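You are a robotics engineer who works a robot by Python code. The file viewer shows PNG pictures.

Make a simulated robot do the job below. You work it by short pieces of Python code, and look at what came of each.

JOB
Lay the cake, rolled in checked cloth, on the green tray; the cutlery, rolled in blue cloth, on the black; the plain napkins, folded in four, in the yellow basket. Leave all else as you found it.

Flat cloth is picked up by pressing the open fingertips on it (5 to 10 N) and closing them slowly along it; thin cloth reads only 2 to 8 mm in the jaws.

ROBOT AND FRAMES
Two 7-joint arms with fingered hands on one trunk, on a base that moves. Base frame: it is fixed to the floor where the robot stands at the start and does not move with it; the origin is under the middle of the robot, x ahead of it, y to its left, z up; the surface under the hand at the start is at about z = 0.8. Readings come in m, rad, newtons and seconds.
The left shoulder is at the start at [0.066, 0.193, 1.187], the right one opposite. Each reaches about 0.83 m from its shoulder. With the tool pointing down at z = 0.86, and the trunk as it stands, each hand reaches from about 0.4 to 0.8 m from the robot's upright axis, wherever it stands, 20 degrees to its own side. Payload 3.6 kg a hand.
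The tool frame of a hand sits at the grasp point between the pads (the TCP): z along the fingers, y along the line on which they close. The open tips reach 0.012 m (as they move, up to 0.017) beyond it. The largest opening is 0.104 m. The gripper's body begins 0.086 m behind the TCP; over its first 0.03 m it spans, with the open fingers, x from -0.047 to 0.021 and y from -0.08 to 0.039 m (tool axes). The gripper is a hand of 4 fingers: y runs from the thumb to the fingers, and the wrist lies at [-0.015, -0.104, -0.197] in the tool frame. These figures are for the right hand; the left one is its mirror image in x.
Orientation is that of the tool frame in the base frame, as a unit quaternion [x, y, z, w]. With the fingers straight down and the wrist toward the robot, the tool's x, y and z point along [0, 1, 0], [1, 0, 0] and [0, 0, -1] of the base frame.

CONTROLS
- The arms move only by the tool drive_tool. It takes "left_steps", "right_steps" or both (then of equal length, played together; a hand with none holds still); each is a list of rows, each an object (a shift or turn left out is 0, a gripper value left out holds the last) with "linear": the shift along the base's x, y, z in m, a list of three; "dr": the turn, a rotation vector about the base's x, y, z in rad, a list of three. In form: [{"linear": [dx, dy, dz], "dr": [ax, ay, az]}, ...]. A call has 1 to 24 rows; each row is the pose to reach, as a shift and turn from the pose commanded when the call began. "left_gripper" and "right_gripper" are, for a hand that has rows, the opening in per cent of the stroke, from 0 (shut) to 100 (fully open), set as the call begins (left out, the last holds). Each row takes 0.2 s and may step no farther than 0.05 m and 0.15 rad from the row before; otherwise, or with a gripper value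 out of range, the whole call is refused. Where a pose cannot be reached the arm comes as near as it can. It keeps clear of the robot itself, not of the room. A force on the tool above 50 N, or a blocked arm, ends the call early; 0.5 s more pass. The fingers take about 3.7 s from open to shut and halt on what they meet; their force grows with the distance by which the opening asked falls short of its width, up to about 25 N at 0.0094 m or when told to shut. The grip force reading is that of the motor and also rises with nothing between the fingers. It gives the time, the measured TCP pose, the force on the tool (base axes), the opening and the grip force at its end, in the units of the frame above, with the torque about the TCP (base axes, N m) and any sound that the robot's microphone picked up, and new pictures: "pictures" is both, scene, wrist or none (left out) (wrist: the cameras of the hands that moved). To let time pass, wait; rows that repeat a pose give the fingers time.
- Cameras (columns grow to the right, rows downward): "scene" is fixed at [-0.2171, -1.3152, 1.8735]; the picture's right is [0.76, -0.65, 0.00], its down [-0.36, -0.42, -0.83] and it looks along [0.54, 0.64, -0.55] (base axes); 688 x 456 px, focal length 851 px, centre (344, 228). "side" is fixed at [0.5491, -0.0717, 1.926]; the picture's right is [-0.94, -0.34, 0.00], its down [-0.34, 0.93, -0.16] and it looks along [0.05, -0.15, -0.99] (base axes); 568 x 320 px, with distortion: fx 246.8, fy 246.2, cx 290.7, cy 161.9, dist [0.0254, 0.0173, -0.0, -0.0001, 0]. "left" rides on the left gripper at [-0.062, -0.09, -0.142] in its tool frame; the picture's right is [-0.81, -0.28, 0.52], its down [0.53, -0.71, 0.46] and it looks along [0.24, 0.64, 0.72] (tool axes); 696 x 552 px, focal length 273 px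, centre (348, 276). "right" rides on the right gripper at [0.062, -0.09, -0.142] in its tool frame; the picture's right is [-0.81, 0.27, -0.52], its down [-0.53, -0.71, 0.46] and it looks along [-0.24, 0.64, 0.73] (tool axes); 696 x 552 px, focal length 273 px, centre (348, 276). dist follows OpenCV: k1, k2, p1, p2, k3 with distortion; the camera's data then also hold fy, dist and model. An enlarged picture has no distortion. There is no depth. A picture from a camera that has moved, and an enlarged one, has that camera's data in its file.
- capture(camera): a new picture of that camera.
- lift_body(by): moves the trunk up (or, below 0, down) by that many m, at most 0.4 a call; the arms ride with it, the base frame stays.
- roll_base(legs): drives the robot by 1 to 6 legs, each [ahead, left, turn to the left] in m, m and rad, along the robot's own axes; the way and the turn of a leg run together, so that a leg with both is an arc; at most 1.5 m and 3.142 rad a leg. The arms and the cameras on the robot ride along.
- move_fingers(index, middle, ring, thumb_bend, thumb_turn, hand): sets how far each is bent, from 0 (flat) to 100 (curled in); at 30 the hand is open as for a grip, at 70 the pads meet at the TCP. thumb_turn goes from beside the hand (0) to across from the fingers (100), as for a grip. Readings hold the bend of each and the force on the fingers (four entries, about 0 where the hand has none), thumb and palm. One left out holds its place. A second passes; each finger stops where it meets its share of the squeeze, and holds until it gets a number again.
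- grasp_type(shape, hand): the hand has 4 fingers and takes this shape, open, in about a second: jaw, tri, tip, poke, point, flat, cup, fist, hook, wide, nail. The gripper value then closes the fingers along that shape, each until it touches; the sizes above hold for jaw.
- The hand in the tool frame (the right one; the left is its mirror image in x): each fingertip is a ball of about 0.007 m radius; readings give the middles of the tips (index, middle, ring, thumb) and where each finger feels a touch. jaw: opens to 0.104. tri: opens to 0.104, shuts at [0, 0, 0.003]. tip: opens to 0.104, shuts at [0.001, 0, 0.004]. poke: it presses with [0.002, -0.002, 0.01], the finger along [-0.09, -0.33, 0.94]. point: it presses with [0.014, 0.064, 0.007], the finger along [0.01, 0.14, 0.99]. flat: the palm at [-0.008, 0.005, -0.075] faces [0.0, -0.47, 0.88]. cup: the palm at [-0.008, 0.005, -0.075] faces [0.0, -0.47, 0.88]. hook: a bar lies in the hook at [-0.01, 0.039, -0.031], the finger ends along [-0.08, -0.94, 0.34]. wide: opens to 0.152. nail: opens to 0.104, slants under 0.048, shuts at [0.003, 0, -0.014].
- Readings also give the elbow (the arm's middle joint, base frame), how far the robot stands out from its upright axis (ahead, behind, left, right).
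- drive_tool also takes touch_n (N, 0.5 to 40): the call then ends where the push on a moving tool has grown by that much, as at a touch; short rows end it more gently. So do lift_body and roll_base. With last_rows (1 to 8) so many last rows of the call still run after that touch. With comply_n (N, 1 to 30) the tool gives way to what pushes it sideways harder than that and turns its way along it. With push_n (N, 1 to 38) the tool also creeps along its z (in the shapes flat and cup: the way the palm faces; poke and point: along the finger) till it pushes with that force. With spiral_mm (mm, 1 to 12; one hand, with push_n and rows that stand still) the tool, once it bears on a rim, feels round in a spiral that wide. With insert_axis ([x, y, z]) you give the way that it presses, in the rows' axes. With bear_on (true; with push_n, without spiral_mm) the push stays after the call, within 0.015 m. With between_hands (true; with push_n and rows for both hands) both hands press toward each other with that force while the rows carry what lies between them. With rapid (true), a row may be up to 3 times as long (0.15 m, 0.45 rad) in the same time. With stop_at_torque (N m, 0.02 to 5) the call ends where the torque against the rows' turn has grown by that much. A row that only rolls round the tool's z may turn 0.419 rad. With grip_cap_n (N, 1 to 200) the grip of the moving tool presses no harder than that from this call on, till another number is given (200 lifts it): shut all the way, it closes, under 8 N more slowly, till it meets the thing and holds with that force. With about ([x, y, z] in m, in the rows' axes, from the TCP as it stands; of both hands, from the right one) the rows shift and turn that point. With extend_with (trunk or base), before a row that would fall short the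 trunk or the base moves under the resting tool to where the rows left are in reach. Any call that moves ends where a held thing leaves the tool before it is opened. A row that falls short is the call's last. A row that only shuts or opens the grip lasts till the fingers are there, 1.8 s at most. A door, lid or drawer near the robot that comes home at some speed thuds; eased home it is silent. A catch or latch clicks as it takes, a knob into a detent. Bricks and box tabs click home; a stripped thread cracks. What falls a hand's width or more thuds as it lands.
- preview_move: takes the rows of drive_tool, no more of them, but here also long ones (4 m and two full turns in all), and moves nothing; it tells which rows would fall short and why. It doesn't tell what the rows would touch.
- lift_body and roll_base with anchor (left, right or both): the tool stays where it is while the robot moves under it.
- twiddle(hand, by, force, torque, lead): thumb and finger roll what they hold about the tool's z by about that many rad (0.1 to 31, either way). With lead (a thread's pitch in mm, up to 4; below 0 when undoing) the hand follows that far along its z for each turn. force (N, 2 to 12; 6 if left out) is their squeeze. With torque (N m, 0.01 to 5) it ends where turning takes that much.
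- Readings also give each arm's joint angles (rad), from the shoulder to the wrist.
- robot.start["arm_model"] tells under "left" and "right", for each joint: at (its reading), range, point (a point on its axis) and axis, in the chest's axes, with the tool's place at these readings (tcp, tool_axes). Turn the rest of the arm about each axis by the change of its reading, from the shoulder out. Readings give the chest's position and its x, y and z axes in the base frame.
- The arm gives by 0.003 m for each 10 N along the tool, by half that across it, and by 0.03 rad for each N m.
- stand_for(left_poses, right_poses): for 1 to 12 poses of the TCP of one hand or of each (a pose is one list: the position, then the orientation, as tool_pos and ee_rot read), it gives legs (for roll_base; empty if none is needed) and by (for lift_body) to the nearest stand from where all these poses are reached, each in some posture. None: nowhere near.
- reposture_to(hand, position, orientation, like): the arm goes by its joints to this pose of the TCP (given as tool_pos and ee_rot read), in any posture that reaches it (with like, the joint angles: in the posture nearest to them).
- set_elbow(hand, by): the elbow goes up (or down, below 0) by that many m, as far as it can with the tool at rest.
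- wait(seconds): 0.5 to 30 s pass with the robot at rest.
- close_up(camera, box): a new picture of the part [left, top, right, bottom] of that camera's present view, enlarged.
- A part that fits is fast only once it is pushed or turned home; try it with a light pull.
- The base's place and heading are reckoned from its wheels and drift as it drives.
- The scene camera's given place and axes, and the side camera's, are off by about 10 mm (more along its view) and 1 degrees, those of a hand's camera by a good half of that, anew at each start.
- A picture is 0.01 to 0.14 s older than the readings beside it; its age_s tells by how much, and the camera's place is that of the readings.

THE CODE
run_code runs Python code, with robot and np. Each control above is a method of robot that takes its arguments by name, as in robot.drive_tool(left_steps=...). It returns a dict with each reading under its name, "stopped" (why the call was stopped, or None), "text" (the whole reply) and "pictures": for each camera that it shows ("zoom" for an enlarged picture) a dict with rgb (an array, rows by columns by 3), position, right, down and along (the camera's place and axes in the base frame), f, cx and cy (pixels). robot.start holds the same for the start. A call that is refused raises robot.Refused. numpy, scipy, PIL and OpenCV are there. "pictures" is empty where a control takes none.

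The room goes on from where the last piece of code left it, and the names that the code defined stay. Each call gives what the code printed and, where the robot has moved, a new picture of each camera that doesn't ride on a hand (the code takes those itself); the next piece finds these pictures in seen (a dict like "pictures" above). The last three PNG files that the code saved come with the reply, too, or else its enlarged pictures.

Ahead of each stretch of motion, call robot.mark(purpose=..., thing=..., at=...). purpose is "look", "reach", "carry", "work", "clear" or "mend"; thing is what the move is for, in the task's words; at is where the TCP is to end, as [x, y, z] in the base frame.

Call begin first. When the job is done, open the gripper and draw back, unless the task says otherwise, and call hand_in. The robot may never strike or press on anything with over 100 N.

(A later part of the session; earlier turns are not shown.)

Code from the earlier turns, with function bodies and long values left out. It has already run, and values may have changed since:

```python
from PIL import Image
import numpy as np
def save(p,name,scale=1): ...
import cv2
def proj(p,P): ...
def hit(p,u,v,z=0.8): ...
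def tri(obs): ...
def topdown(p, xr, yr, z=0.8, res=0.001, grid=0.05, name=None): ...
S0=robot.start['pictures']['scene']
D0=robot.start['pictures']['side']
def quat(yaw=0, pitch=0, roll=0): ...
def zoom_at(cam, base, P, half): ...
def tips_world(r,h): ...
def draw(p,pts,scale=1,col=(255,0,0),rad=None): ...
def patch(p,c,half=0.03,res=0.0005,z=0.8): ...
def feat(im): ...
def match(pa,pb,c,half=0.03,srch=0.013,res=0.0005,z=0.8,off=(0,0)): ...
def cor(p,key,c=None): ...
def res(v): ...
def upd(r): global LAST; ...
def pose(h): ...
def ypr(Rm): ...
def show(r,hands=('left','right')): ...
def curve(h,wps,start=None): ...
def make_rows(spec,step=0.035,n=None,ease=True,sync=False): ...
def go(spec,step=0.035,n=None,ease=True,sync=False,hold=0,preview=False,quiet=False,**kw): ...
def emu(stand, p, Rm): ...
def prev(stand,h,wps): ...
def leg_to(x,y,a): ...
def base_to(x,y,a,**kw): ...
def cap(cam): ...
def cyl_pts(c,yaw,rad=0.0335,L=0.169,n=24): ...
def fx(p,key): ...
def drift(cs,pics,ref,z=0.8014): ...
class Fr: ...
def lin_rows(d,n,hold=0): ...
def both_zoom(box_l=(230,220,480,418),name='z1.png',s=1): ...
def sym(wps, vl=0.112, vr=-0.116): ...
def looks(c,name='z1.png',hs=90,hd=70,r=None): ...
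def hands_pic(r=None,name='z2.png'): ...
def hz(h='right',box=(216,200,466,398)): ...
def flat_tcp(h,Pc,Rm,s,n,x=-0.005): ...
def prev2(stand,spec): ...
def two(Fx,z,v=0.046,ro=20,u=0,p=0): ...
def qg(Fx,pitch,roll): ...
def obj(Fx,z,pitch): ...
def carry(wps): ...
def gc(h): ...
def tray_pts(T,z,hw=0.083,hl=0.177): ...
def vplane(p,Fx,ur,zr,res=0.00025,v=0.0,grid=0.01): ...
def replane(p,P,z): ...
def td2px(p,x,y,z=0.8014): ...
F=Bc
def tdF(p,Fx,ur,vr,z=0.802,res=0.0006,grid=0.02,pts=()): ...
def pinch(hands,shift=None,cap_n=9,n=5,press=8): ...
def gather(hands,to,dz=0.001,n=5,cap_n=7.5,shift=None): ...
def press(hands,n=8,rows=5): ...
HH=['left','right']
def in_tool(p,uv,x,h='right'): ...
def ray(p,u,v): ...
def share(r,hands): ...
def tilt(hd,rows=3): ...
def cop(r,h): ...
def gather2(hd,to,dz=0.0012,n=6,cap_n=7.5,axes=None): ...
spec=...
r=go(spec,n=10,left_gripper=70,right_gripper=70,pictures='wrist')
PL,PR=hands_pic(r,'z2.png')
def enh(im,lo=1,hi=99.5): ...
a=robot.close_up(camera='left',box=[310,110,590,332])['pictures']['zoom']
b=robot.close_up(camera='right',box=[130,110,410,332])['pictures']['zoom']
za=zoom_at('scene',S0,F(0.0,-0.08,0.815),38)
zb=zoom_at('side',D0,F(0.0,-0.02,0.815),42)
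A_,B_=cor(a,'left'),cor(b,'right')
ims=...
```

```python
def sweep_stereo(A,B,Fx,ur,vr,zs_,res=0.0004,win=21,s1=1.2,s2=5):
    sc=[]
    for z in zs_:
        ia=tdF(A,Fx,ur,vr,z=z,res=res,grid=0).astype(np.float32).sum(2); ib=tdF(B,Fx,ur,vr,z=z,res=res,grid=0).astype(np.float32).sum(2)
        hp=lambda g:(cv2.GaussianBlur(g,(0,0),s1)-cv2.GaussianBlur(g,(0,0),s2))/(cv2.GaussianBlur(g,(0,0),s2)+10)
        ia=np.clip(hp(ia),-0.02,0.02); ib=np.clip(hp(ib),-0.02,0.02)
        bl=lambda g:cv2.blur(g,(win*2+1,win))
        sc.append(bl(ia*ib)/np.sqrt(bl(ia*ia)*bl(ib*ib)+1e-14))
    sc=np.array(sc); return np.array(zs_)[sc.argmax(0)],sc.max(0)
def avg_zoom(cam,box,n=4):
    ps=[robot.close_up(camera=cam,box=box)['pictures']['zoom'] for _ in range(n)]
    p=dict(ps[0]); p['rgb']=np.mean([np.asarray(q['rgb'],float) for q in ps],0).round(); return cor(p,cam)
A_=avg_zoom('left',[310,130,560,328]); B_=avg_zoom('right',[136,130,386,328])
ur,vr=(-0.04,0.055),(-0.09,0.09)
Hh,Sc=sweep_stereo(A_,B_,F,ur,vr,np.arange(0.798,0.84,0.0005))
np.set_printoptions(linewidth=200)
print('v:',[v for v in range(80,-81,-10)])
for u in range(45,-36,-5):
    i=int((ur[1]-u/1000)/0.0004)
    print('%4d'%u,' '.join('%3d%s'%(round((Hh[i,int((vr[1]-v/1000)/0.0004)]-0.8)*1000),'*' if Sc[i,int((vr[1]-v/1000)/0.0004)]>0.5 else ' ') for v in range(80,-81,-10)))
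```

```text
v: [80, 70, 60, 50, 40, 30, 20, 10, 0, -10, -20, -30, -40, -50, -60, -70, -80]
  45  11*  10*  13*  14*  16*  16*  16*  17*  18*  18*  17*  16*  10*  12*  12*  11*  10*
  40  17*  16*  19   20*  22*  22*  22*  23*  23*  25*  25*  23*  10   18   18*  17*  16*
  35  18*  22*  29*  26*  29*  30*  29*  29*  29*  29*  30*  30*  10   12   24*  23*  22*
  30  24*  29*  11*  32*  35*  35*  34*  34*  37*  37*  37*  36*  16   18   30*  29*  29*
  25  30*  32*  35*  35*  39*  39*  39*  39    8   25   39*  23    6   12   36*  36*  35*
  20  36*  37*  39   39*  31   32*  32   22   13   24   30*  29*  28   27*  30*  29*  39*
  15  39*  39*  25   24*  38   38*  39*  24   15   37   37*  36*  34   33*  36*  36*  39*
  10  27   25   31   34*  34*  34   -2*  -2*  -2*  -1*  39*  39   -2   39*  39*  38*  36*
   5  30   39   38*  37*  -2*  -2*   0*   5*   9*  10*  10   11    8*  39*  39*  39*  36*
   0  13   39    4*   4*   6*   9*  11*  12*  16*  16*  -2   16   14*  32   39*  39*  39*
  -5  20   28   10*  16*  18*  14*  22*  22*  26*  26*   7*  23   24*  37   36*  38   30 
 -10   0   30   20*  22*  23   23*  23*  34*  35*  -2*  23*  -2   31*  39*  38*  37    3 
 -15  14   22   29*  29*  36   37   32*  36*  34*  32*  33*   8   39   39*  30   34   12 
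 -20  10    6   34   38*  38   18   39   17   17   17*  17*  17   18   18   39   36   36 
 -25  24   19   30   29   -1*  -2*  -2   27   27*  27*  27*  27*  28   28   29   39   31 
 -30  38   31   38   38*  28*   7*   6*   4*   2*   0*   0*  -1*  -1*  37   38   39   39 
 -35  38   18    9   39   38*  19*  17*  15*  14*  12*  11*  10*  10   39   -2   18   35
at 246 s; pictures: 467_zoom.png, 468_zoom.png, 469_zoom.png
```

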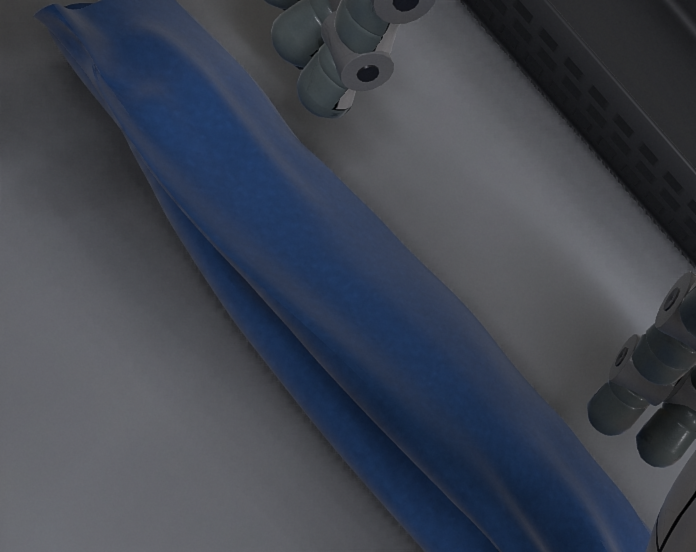

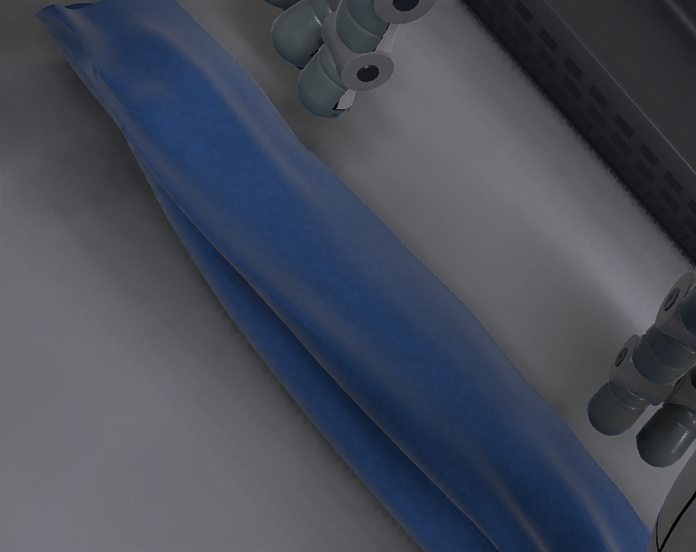

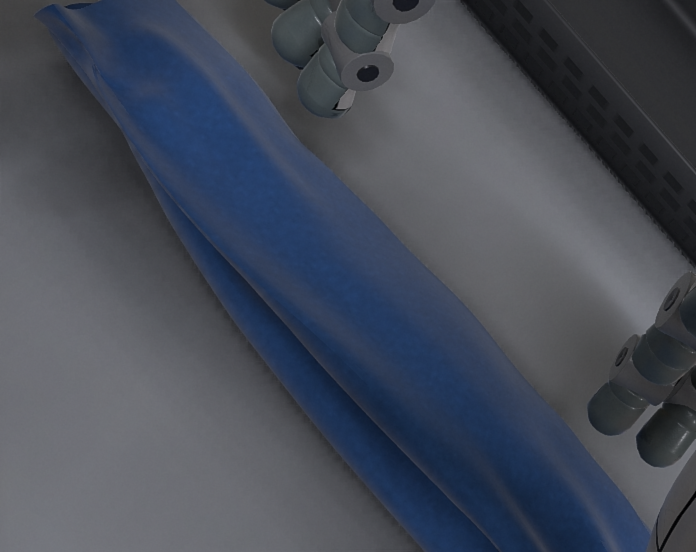

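```python
def sweep_stereo(A,B,Fx,ur,vr,zs_,res=0.0004,win=25,du=0):
    sc=[]
    def hp(g):
        g=np.log(cv2.GaussianBlur(g,(0,0),1.3)+5); return np.clip(g-cv2.GaussianBlur(g,(0,0),sigmaX=5,sigmaY=0.01),-0.015,0.015)
    for z in zs_:
        ia=hp(tdF(A,Fx,ur,vr,z=z,res=res,grid=0).astype(np.float32).sum(2)); ib=hp(tdF(B,Fx,ur,vr,z=z,res=res,grid=0).astype(np.float32).sum(2))
        ib=np.roll(ib,du,0); bl=lambda g:cv2.blur(g,(win*2+1,win))
        sc.append(bl(ia*ib)/np.sqrt(bl(ia*ia)*bl(ib*ib)+1e-14))
    sc=np.array(sc); return np.array(zs_)[sc.argmax(0)],sc.max(0)
best=None
for du in (-5,-4,-3,-2,-1,0,1):
    Hh,Sc=sweep_stereo(A_,B_,F,ur,vr,np.arange(0.8,0.836,0.0005),du=du); m=Sc[60:170,100:350].mean(); print(du,round(m,3))
    if best is None or m>best[0]: best=(m,Hh,Sc)
_,Hh,Sc=best
for u in range(40,-31,-5):
    i=int((ur[1]-u/1000)/0.0004)
    print('%4d'%u,' '.join('%3d%s'%(round((Hh[i,int((vr[1]-v/1000)/0.0004)]-0.8)*1000),'*' if Sc[i,int((vr[1]-v/1000)/0.0004)]>0.5 else ' ') for v in range(80,-81,-10)))
zb=zoom_at('side',D0,F(0.0,0.0,0.815),50)
Image.fromarray(enh(tdF(fx(zb,'side'),F,(-0.06,0.08),(-0.16,0.16),z=0.815,res=0.0004))).save('z1.png')
```

```text
-5 0.652
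-4 0.714
-3 0.667
-2 0.536
-1 0.388
0 0.292
1 0.266
  40  14   14   13   35*  30   28   18   17   17   17   17   32   10    9   10   17    9 
  35  19   15   16   20   20   19   19   18   34    7   26   34   35   15   19   19   21 
  30  20   20   21   21   20*  20*  21   21   23   23    0    0   10   24   24   23   23 
  25  26   23   22   22*  22*  22   23   24*  25*  25*  26*  26   26   25*  24*  24*  23*
  20  15   14   14   25   24*  24*  24*  25*  26*  26*  27*  28   28   27*  26*  25*  24*
  15  30   30*  28*  27*  26*  26*  26*  27*  27*  28*  29*  29*  29*  30*  29   29   28*
  10  31*  30*  29*  27*  27*  27*  27*  28*  28*  29*  30*  30*  30*  30*  30*  30*  30*
   5  31*  29*  28*  27*  27*  27*  27*  27*  28*  29*  30*  30*  31*  31*  30*  30*  29 
   0  28   27*  27*  26*  26*  26*  27*  27*  28*  29*  30*  30*  30*  30*  29*  28   28 
  -5  26   27*  26*  26*  26*  26*  27*  28*  29*  30*  30*  31*  31*  31*  30    0   26 
 -10  14   27   27   27*  27*  28   29   30*  30*  31*  31*  32*  32*  32*  32*   2   29 
 -15  15   10    3   19   18   19   31*  31*  31*  31*  32*  32*  18*  32*  33*  34   29 
 -20  10   11   12   19   19*  18*  20   20*  20*  19*  19*  18*  18*  18*  35   35   35 
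 -25  26   22   20   13   18   17   12   18   16   19   18*  18*  18*  33   35    3   28 
 -30  35   16   21    0    0    8   11    0    0    0   11    5   19   35   35   28   35
at 246 s; pictures: z1.png
```

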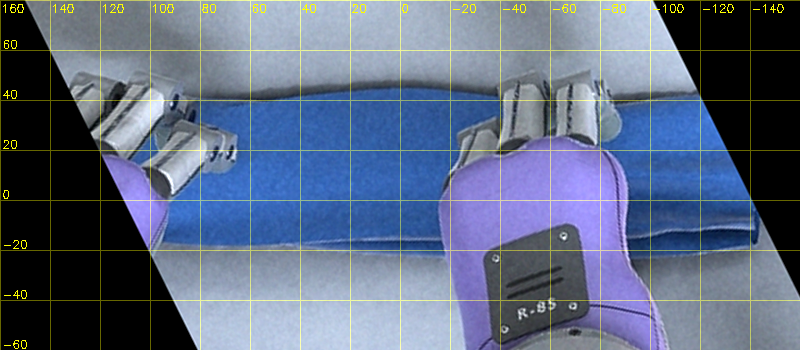

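```python
def tipref(h,op):
    y=(op/100*0.104+0.015)/2; return np.array([0.0025 if h=='left' else -0.0025,y,0.004])
def stroke(pts,op=85,v=0.052,yaw=10,pitch=22,roll=9):
    out={}
    for h,s in (('left',1),('right',-1)):
        Q=F.q(-s*yaw,pitch,-s*roll); out[h]=[(F(u,s*v,z)-Q.apply(tipref(h,op)),Q) for u,z in pts]
    return out
robot.mark(purpose='work',thing='stroke the folded-back end of the blue cloth over the roll',at=F(-0.1,0.06,0.83).tolist())
spec=stroke([(0.05,0.85),(0.058,0.828),(0.054,0.811)])
go(spec,n=7,preview=True)
r=go(spec,n=7,left_gripper=85,right_gripper=85,pictures='wrist')
for h in HH: print([F.inv(t).round(4) for t in tips_world(r,h)])
PL,PR=hands_pic(r,'z2.png')
za=zoom_at('scene',S0,F(0.02,-0.06,0.815),45); Image.fromarray(enh(za['rgb'])).save('z1.png')
```

```text
7 rows: every row is in reach
left fingertips at the last pose, as now bent (base frame): [[0.573, 0.257, 0.816], [0.578, 0.272, 0.813], [0.585, 0.289, 0.814], [0.498, 0.29, 0.848]]
right fingertips at the last pose, as now bent (base frame): [[0.563, 0.166, 0.815], [0.564, 0.149, 0.813], [0.567, 0.132, 0.813], [0.483, 0.15, 0.848]]
t 248.1 stopped: None base [0.0129, 0.267, -0.08]
  left pos [0.5382, 0.2763, 0.8339] ypr [-16.6  21.9  -9.2] F [0.0, -0.3, -0.4] open 0.0873 grip 0.1 [0.0, 0.0, 0.1, 0.0, 0.0, 0.1] elbow [0.32, 0.518, 0.98]
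  right pos [0.5251, 0.1545, 0.8342] ypr [ 3.5 22.3  9. ] F [0.1, 1.6, -0.4] open 0.0879 grip 0.1 [0.0, 0.1, 0.0, 0.0, 0.0, 0.0] elbow [0.258, -0.007, 0.9521]
  > left joints allow a turn about the tool's z of: [1.571, -1.745]
  > right joints allow a turn about the tool's z of: [1.92, -1.571]
  > stops so far: 1
[array([0.0522, 0.0439, 0.8129]), array([0.0543, 0.0605, 0.8096]), array([0.0596, 0.0771, 0.8104]), array([-0.0396,  0.0722,  0.85  ])]
[array([ 0.0519, -0.0436,  0.8125]), array([ 0.0543, -0.06  ,  0.8098]), array([ 0.0595, -0.0772,  0.8109]), array([-0.0396, -0.0719,  0.8518])]
at 248 s; pictures: scene, side, z2.png, z1.png
```

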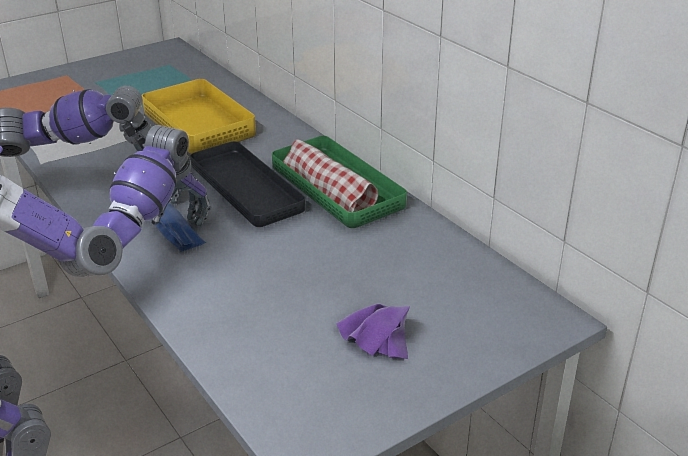

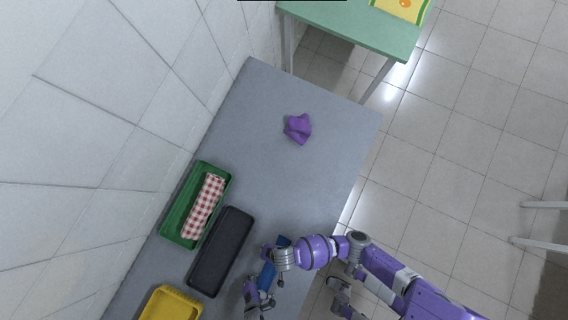

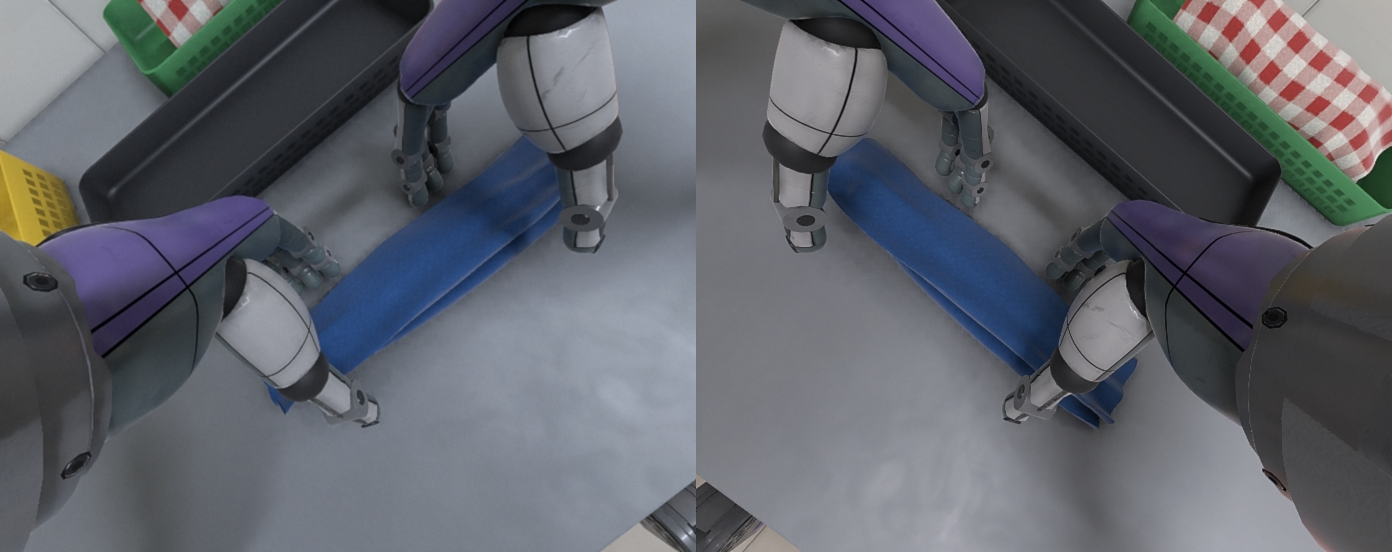

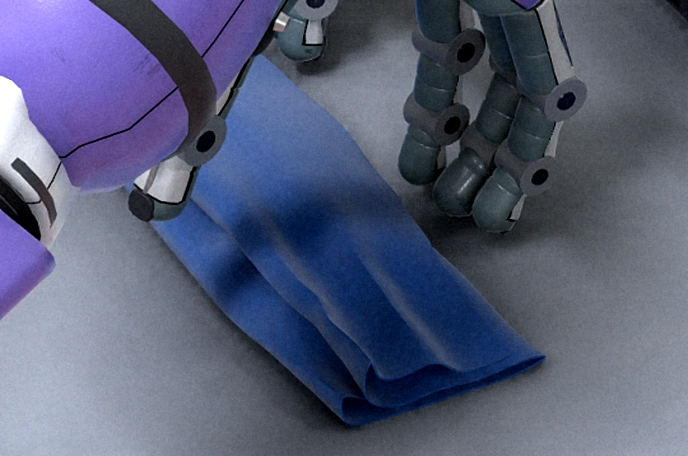

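```python
r=go(stroke([(0.041,0.811),(0.035,0.816),(0.027,0.8215),(0.014,0.826)]),n=8,pictures='wrist')
PL,PR=hands_pic(r,'z2.png')
za=zoom_at('scene',S0,F(0.01,-0.06,0.82),45); Image.fromarray(enh(za['rgb'])).save('z1.png')
a,b=both_zoom((270,150,520,348),'z3.png')
```

```text
t 250.1 stopped: None base [0.013, 0.267, -0.08]
  left pos [0.4991, 0.2798, 0.8496] ypr [-16.   21.8  -9.2] F [0.3, -0.3, -0.7] open 0.0873 grip 0.0 [0.0, 0.0, 0.1, 0.1, 0.1, 0.1] elbow [0.305, 0.535, 0.971]
  right pos [0.4857, 0.1583, 0.8488] ypr [ 3.6 21.8  9.4] F [0.4, 1.5, -0.4] open 0.0879 grip 0.0 [0.0, 0.0, 0.0, 0.1, 0.0, 0.0] elbow [0.236, -0.017, 0.938]
  > left joints allow a turn about the tool's z of: [2.094, -2.269]
  > right joints allow a turn about the tool's z of: [2.269, -2.094]
  > stops so far: 1
at 250 s; pictures: scene, side, z2.png, z1.png, z3.png
```

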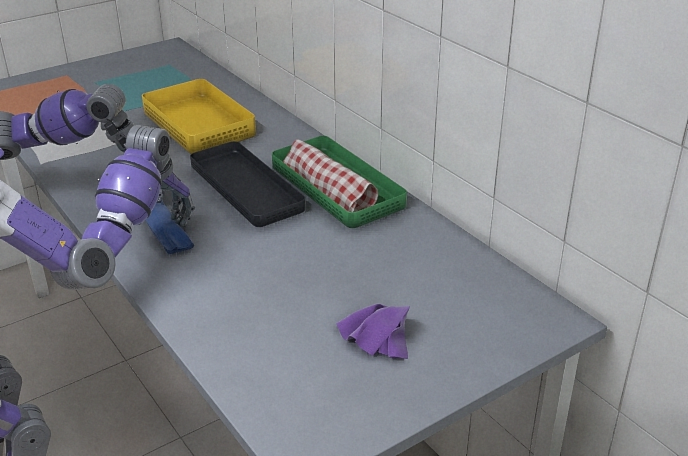

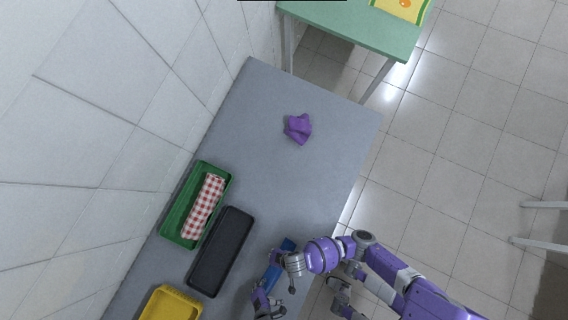

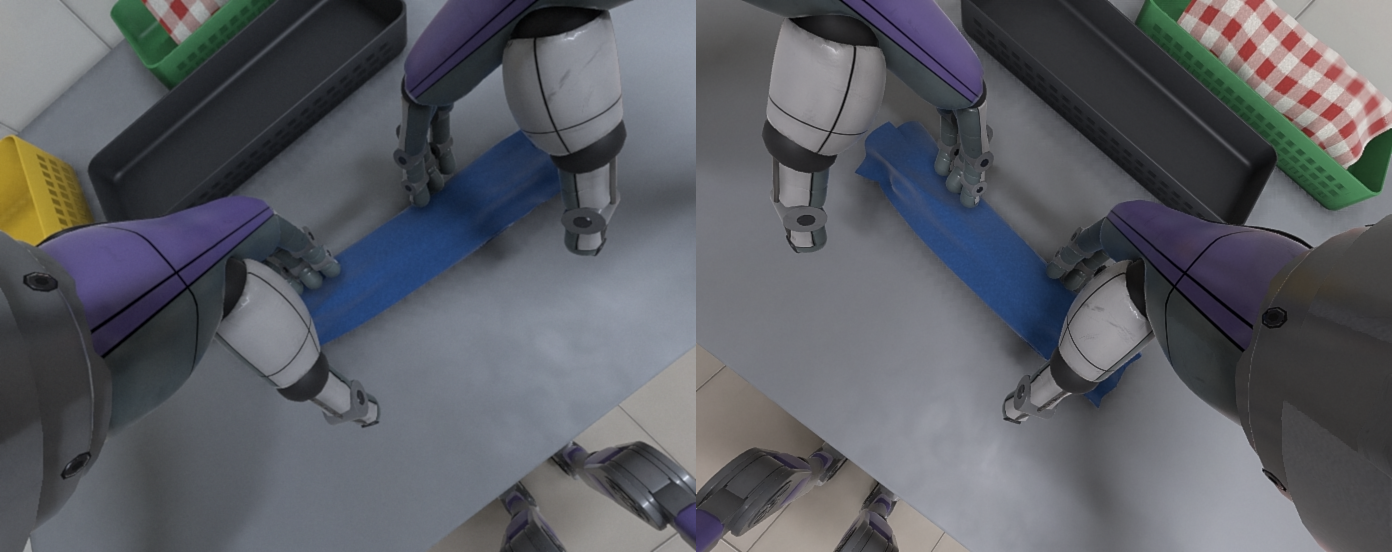

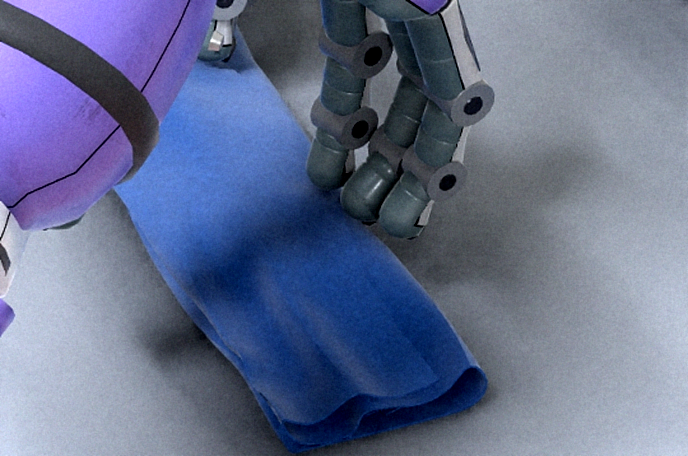

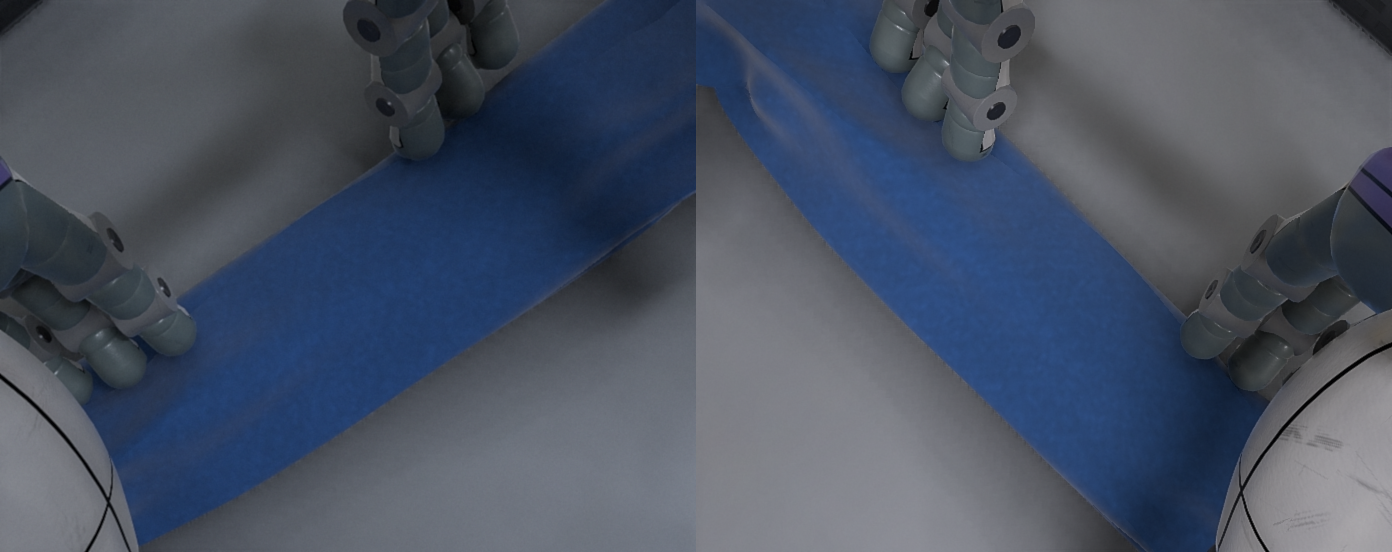

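```python
A_=avg_zoom('left',[290,150,540,348]); B_=avg_zoom('right',[156,150,406,348])
ur,vr=(-0.065,0.04),(-0.09,0.09)
best=None
for du in (-6,-5,-4,-3,-2):
    Hh,Sc=sweep_stereo(A_,B_,F,ur,vr,np.arange(0.8,0.842,0.0005),du=du); m=Sc[90:180,130:320].mean(); print(du,round(m,3))
    if best is None or m>best[0]: best=(m,Hh,Sc)
_,Hh,Sc=best
for u in range(30,-51,-5):
    i=int((ur[1]-u/1000)/0.0004)
    print('%4d'%u,' '.join('%3d%s'%(round((Hh[i,int((vr[1]-v/1000)/0.0004)]-0.8)*1000),'*' if Sc[i,int((vr[1]-v/1000)/0.0004)]>0.5 else ' ') for v in range(80,-81,-10)))
def loc(im):
    g=np.asarray(im,np.float32).sum(2); g=np.log(g+5); d=cv2.GaussianBlur(g,(0,0),1.0)-cv2.GaussianBlur(g,(0,0),8); return np.clip(128+d*1500,0,255).astype(np.uint8)
ta=tdF(A_,F,(-0.065,0.04),(-0.12,0.12),z=0.825,res=0.00035,grid=0.02); tb=tdF(B_,F,(-0.065,0.04),(-0.12,0.12),z=0.825,res=0.00035,grid=0.02)
ga=loc(tdF(A_,F,(-0.065,0.04),(-0.12,0.12),z=0.825,res=0.00035,grid=0)); gb=loc(tdF(B_,F,(-0.065,0.04),(-0.12,0.12),z=0.825,res=0.00035,grid=0))
Image.fromarray(np.vstack([np.hstack([enh(ta),enh(tb)]),np.dstack([np.hstack([ga,gb])]*3)])).save('z1.png')
zs_=[zoom_at('scene',S0,F(-0.01,-0.07,0.82),42) for _ in range(4)]; m=np.mean([np.asarray(z['rgb'],float) for z in zs_],0)
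Image.fromarray(np.hstack([enh(m),np.dstack([loc(m)]*3)])).save('z2.png')
```

```text
-6 0.559
-5 0.74
-4 0.856
-3 0.856
-2 0.739
  30  10   24   40   40   40   31   27    4    5   10    8*   8*  40   40   18   41    5*
  25  12   10   13   15   34   33   21    3    5    8   12*  10    9   41   41   41   41*
  20  35   37   37   37   36   37   24   25   25    6   15   16   30   28   41   37   41 
  15  35   37   38*  37   37   38   25*  26*  26*  26   25    2   32   30   40   39*   0 
  10  12   35   36*  37*  39*  40*  27*  28*  28*  28*  27*  26*  30   30*  30    0    3 
   5  31   29   32*  32*  30*  29*  28*  29*  29*  29*  29*  28*  29*  31*  30    4    4 
   0  33   17   35*  34*  33*  31*  30*  30*  30*  30*  30*  30*  30*  31*  30*   4    5 
  -5   0   37   37*  36*  35*  34*  32*  32*  31*  31*  30*  30*  30*  30*  30*  32    5 
 -10   8   38   36*  36*  35*  34*  33*  32*  32*  31*  31*  31*  31*  31*  30*  21   19 
 -15   5    4   35   35*  34*  32*  32*  32*  31*  31*  31*  31*  31*  31*  31*  39   41 
 -20   5   20*  23*  24*  24*  24   27*  27*  28*  29*  29*  30*  30*  31*  30*  32*  10 
 -25  18   19*  21*  22*  23*  23*  24*  25*  26*  26*  27*  28*  28*  28*  28*  22   32 
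 -30  18   19   20*  21*  21*  22*  23*  24*  24*  25*  26*  26*  26*  25*  24*  22*  22 
 -35  28   32   21   21   20   20*  22*  23*  24*  24*  25*  25*  25*  25*  23*  23   26 
 -40  41   41   41   11    0    2   12   41   23   23   25   25*  25*  25*  23*  21   13 
 -45  12    0    3    7   29    2    0   39    0    0    5    4    4*   3    0   17   13 
 -50  18   24   12    7    6   29   14    0    8    8    5    7*   7*   1    1    1   39
at 250 s; pictures: z1.png, z2.png
```

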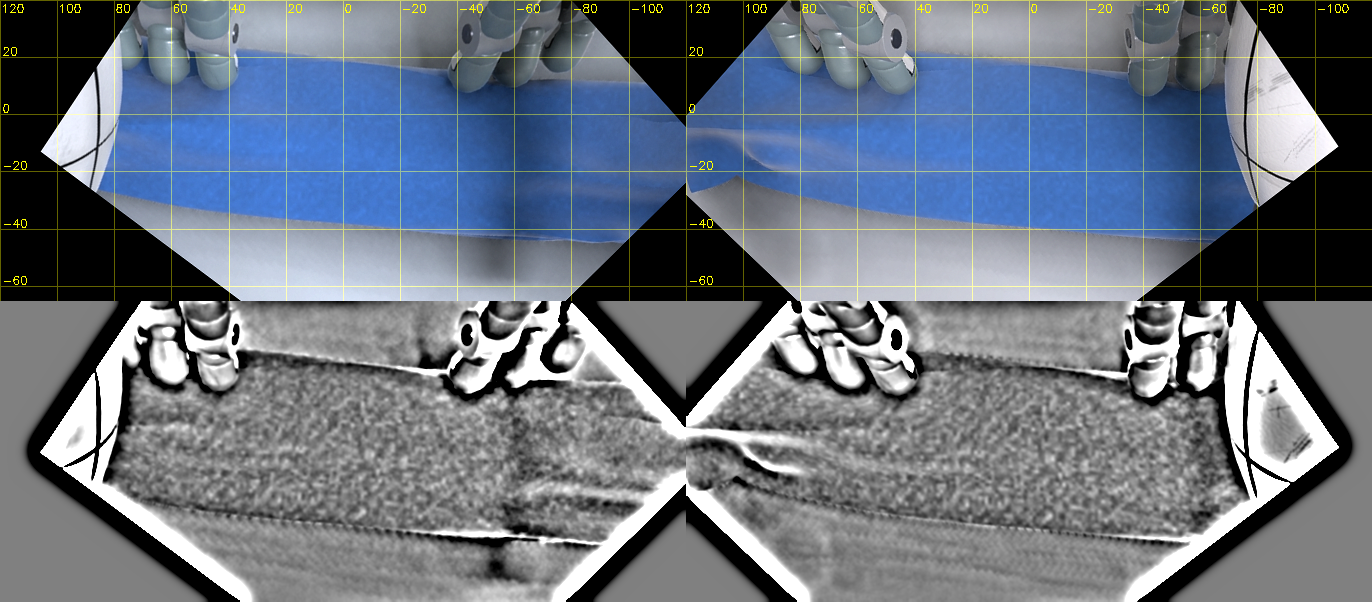

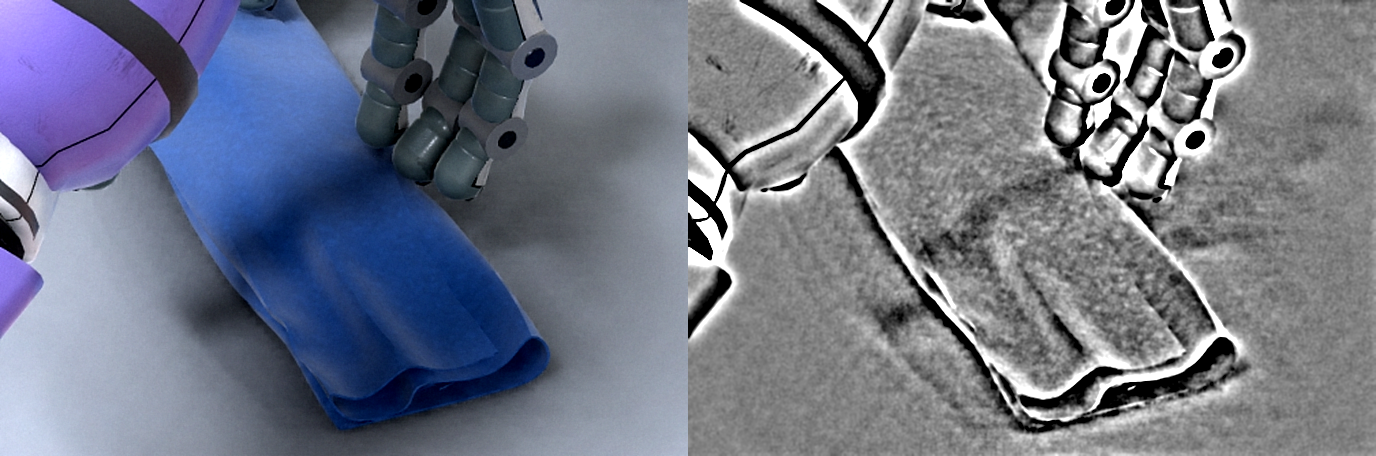

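```python
def view_b(r=None,uc=-0.02,z=0.825):
    global A_,B_
    A_=avg_zoom('left',[290,150,540,348],3); B_=avg_zoom('right',[156,150,406,348],3)
    ur=(uc-0.055,uc+0.055)
    ta=tdF(A_,F,ur,(-0.12,0.12),z=z,res=0.00035,grid=0.02); tb=tdF(B_,F,ur,(-0.12,0.12),z=z,res=0.00035,grid=0.02)
    ga=loc(tdF(A_,F,ur,(-0.12,0.12),z=z,res=0.00035,grid=0)); gb=loc(tdF(B_,F,ur,(-0.12,0.12),z=z,res=0.00035,grid=0))
    Image.fromarray(np.vstack([np.hstack([enh(ta),enh(tb)]),np.dstack([np.hstack([ga,gb])]*3)])).save('z1.png')
    zs_=[zoom_at('scene',S0,F(uc,-0.06,0.82),48) for _ in range(3)]; m=np.mean([np.asarray(z['rgb'],float) for z in zs_],0)
    zb=zoom_at('side',D0,F(uc,-0.0,0.815),50)
    Image.fromarray(np.hstack([enh(m),cv2.resize(enh(zb['rgb']),(812,456),interpolation=cv2.INTER_CUBIC)])).save('z2.png')
r=go(stroke([(0.008,0.8305),(-0.002,0.8335),(-0.014,0.834)]),n=6)
view_b()
```

```text
t 251.6 stopped: None base [0.013, 0.267, -0.08]
  left pos [0.4712, 0.2837, 0.8572] ypr [-16.5  22.1  -8.6] F [0.1, -0.3, -0.6] open 0.0873 grip 0.1 [0.1, 0.0, 0.1, 0.1, 0.0, 0.1] elbow [0.295, 0.545, 0.966]
  right pos [0.4568, 0.1618, 0.8577] ypr [ 3.5 22.1  9. ] F [0.4, 1.5, -0.4] open 0.0879 grip 0.1 [0.1, 0.0, 0.0, 0.0, 0.0, 0.1] elbow [0.223, -0.02, 0.931]
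  > left joints allow a turn about the tool's z of: [2.269, -2.618]
  > right joints allow a turn about the tool's z of: [2.793, -2.443]
  > stops so far: 1
at 252 s; pictures: scene, side, z1.png, z2.png
```

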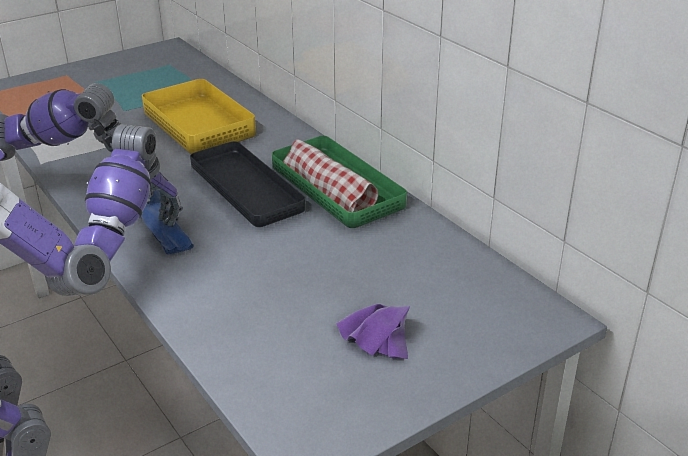

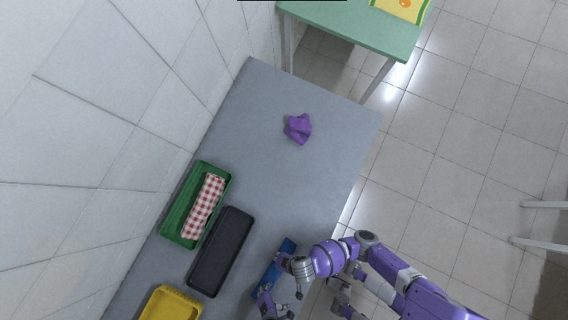

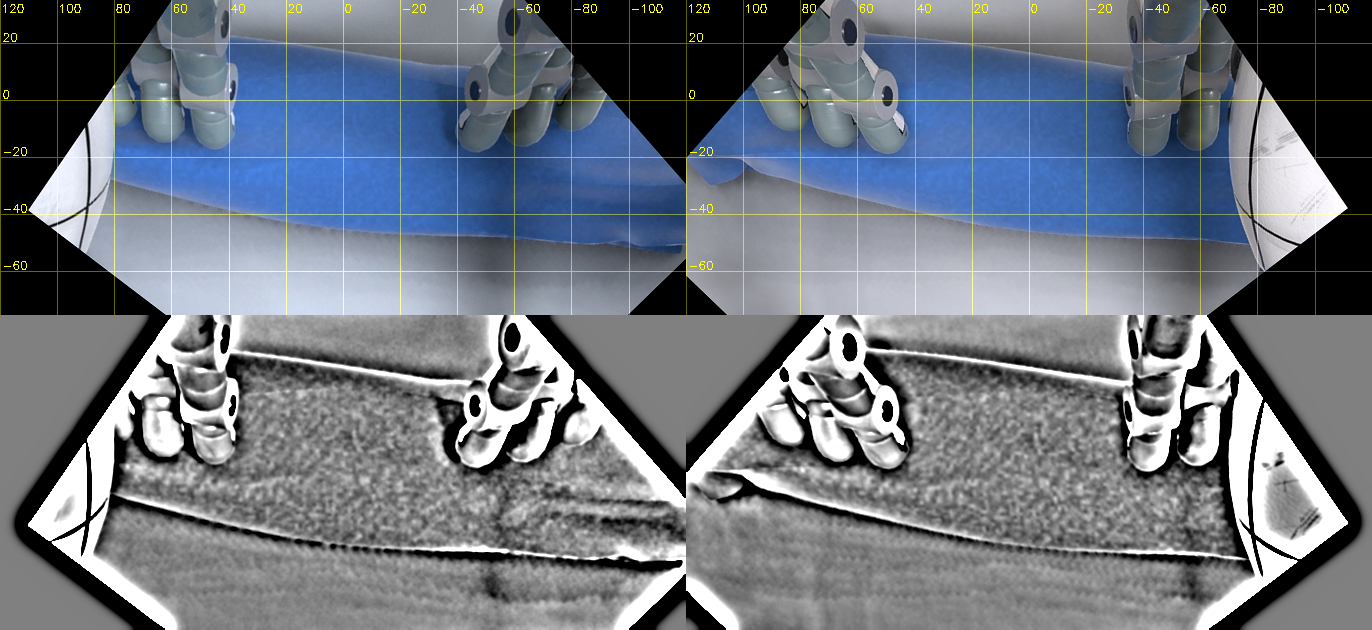

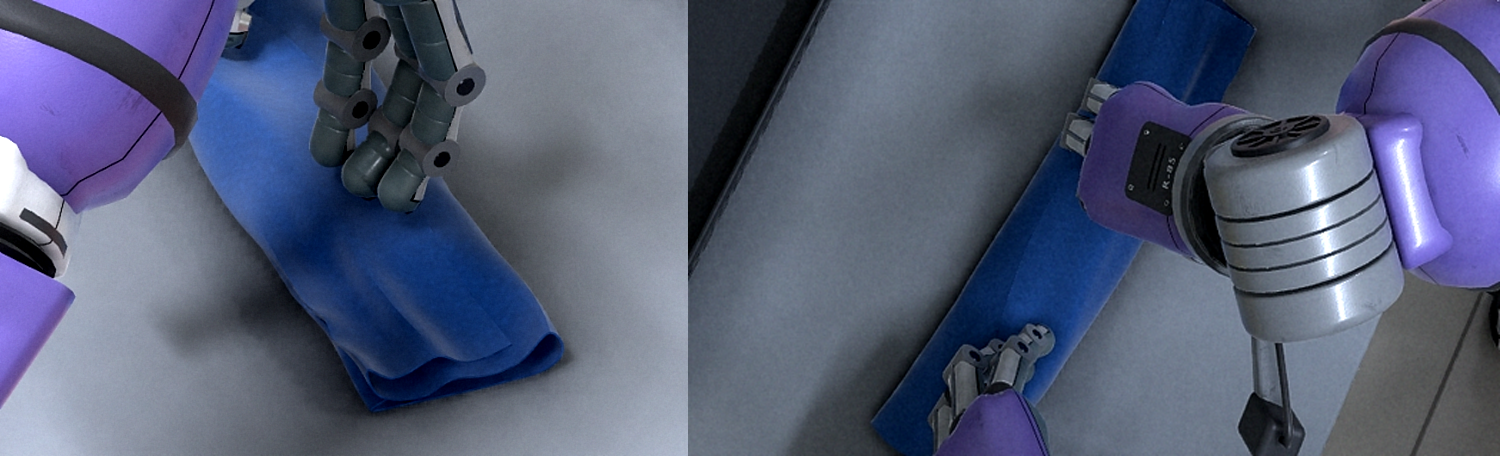

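```python
def stroke2(pl_,pr_,**k):
    return {'left':stroke(pl_,**k)['left'],'right':stroke(pr_,**k)['right']}
r=go(stroke2([(-0.017,0.8325),(-0.025,0.8295),(-0.034,0.8245),(-0.043,0.8185)],[(-0.016,0.8315),(-0.026,0.83),(-0.036,0.8265),(-0.046,0.8225)]),n=7)
view_b(uc=-0.03)
```

```text
t 253.3 stopped: None base [0.013, 0.267, -0.08]
  left pos [0.4424, 0.2872, 0.841] ypr [-16.6  21.9  -9.2] F [0.1, -0.3, -0.7] open 0.0873 grip 0.1 [0.1, 0.1, 0.1, 0.0, 0.0, 0.1] elbow [0.274, 0.561, 0.956]
  right pos [0.4261, 0.1661, 0.8458] ypr [ 3.5 22.1  9. ] F [0.3, 1.4, -0.4] open 0.0879 grip 0.0 [0.0, 0.1, 0.0, 0.1, 0.1, 0.0] elbow [0.198, -0.025, 0.919]
  > left joints allow a turn about the tool's z of: [3.316, -2.618]
  > right joints allow a turn about the tool's z of: [2.269, -3.491]
  > stops so far: 1
at 253 s; pictures: scene, side, z1.png, z2.png
```

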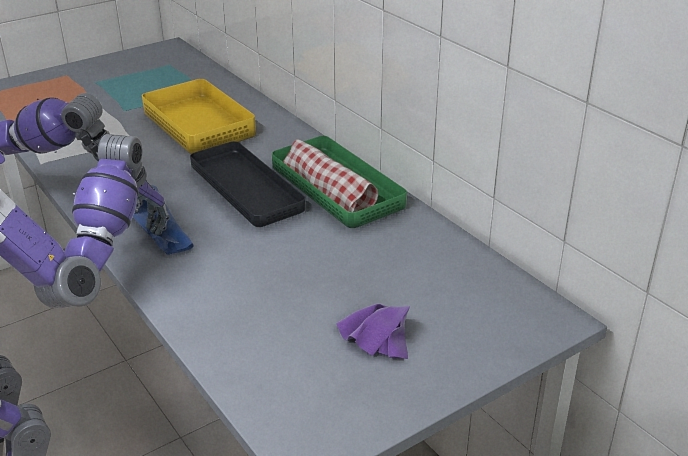

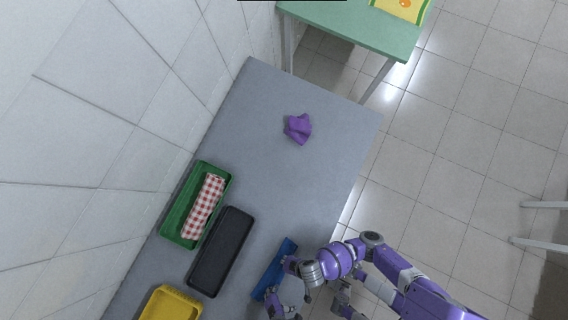

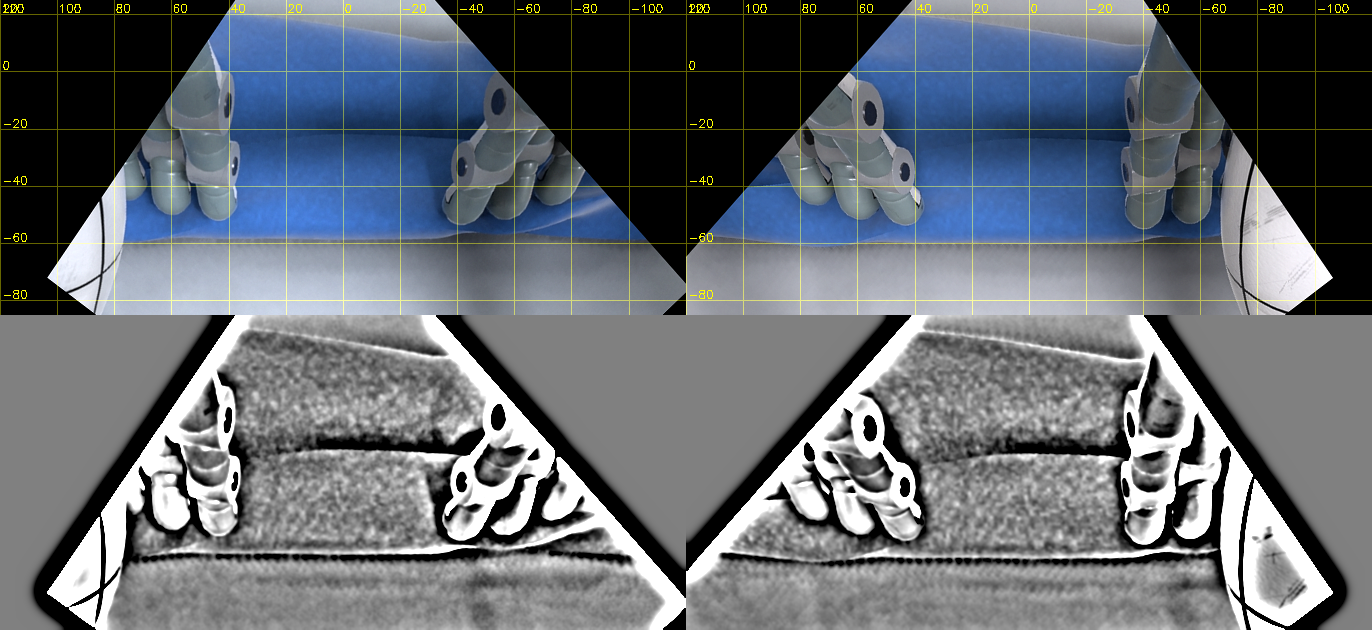

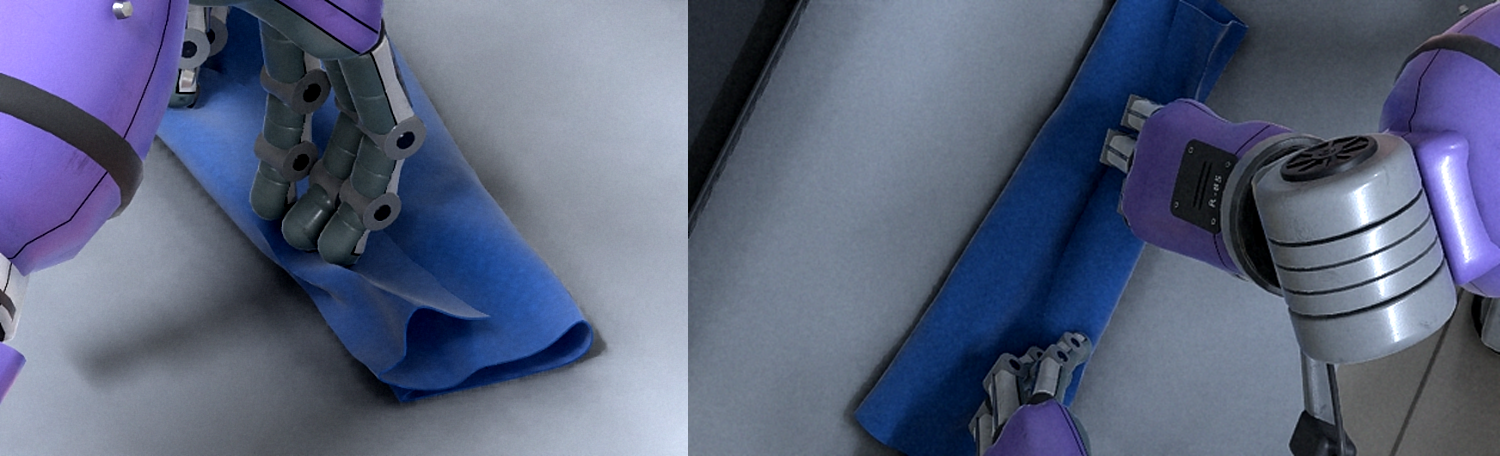

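```python
r=go(stroke2([(-0.052,0.8145),(-0.062,0.8122),(-0.088,0.812)],[(-0.054,0.8175),(-0.064,0.8125),(-0.09,0.812)]),n=7)
view_b(uc=-0.04,z=0.812)
```

```text
t 255.3 stopped: None base [0.013, 0.267, -0.08]
  left pos [0.3978, 0.291, 0.8359] ypr [-16.3  22.1  -9.1] F [0.0, -0.3, -0.7] open 0.0873 grip 0.0 [0.1, 0.0, 0.0, 0.0, 0.1, 0.1] elbow [0.25, 0.575, 0.946]
  right pos [0.3818, 0.1698, 0.8351] ypr [ 3.5 22.2  9. ] F [0.5, 1.6, -0.3] open 0.0879 grip 0.0 [0.0, 0.0, 0.0, 0.1, 0.0, 0.1] elbow [0.163, -0.032, 0.906]
  > left joints allow a turn about the tool's z of: [3.665, -2.094]
  > right joints allow a turn about the tool's z of: [1.92, -3.84]
  > stops so far: 1
at 255 s; pictures: scene, side, z1.png, z2.png
```

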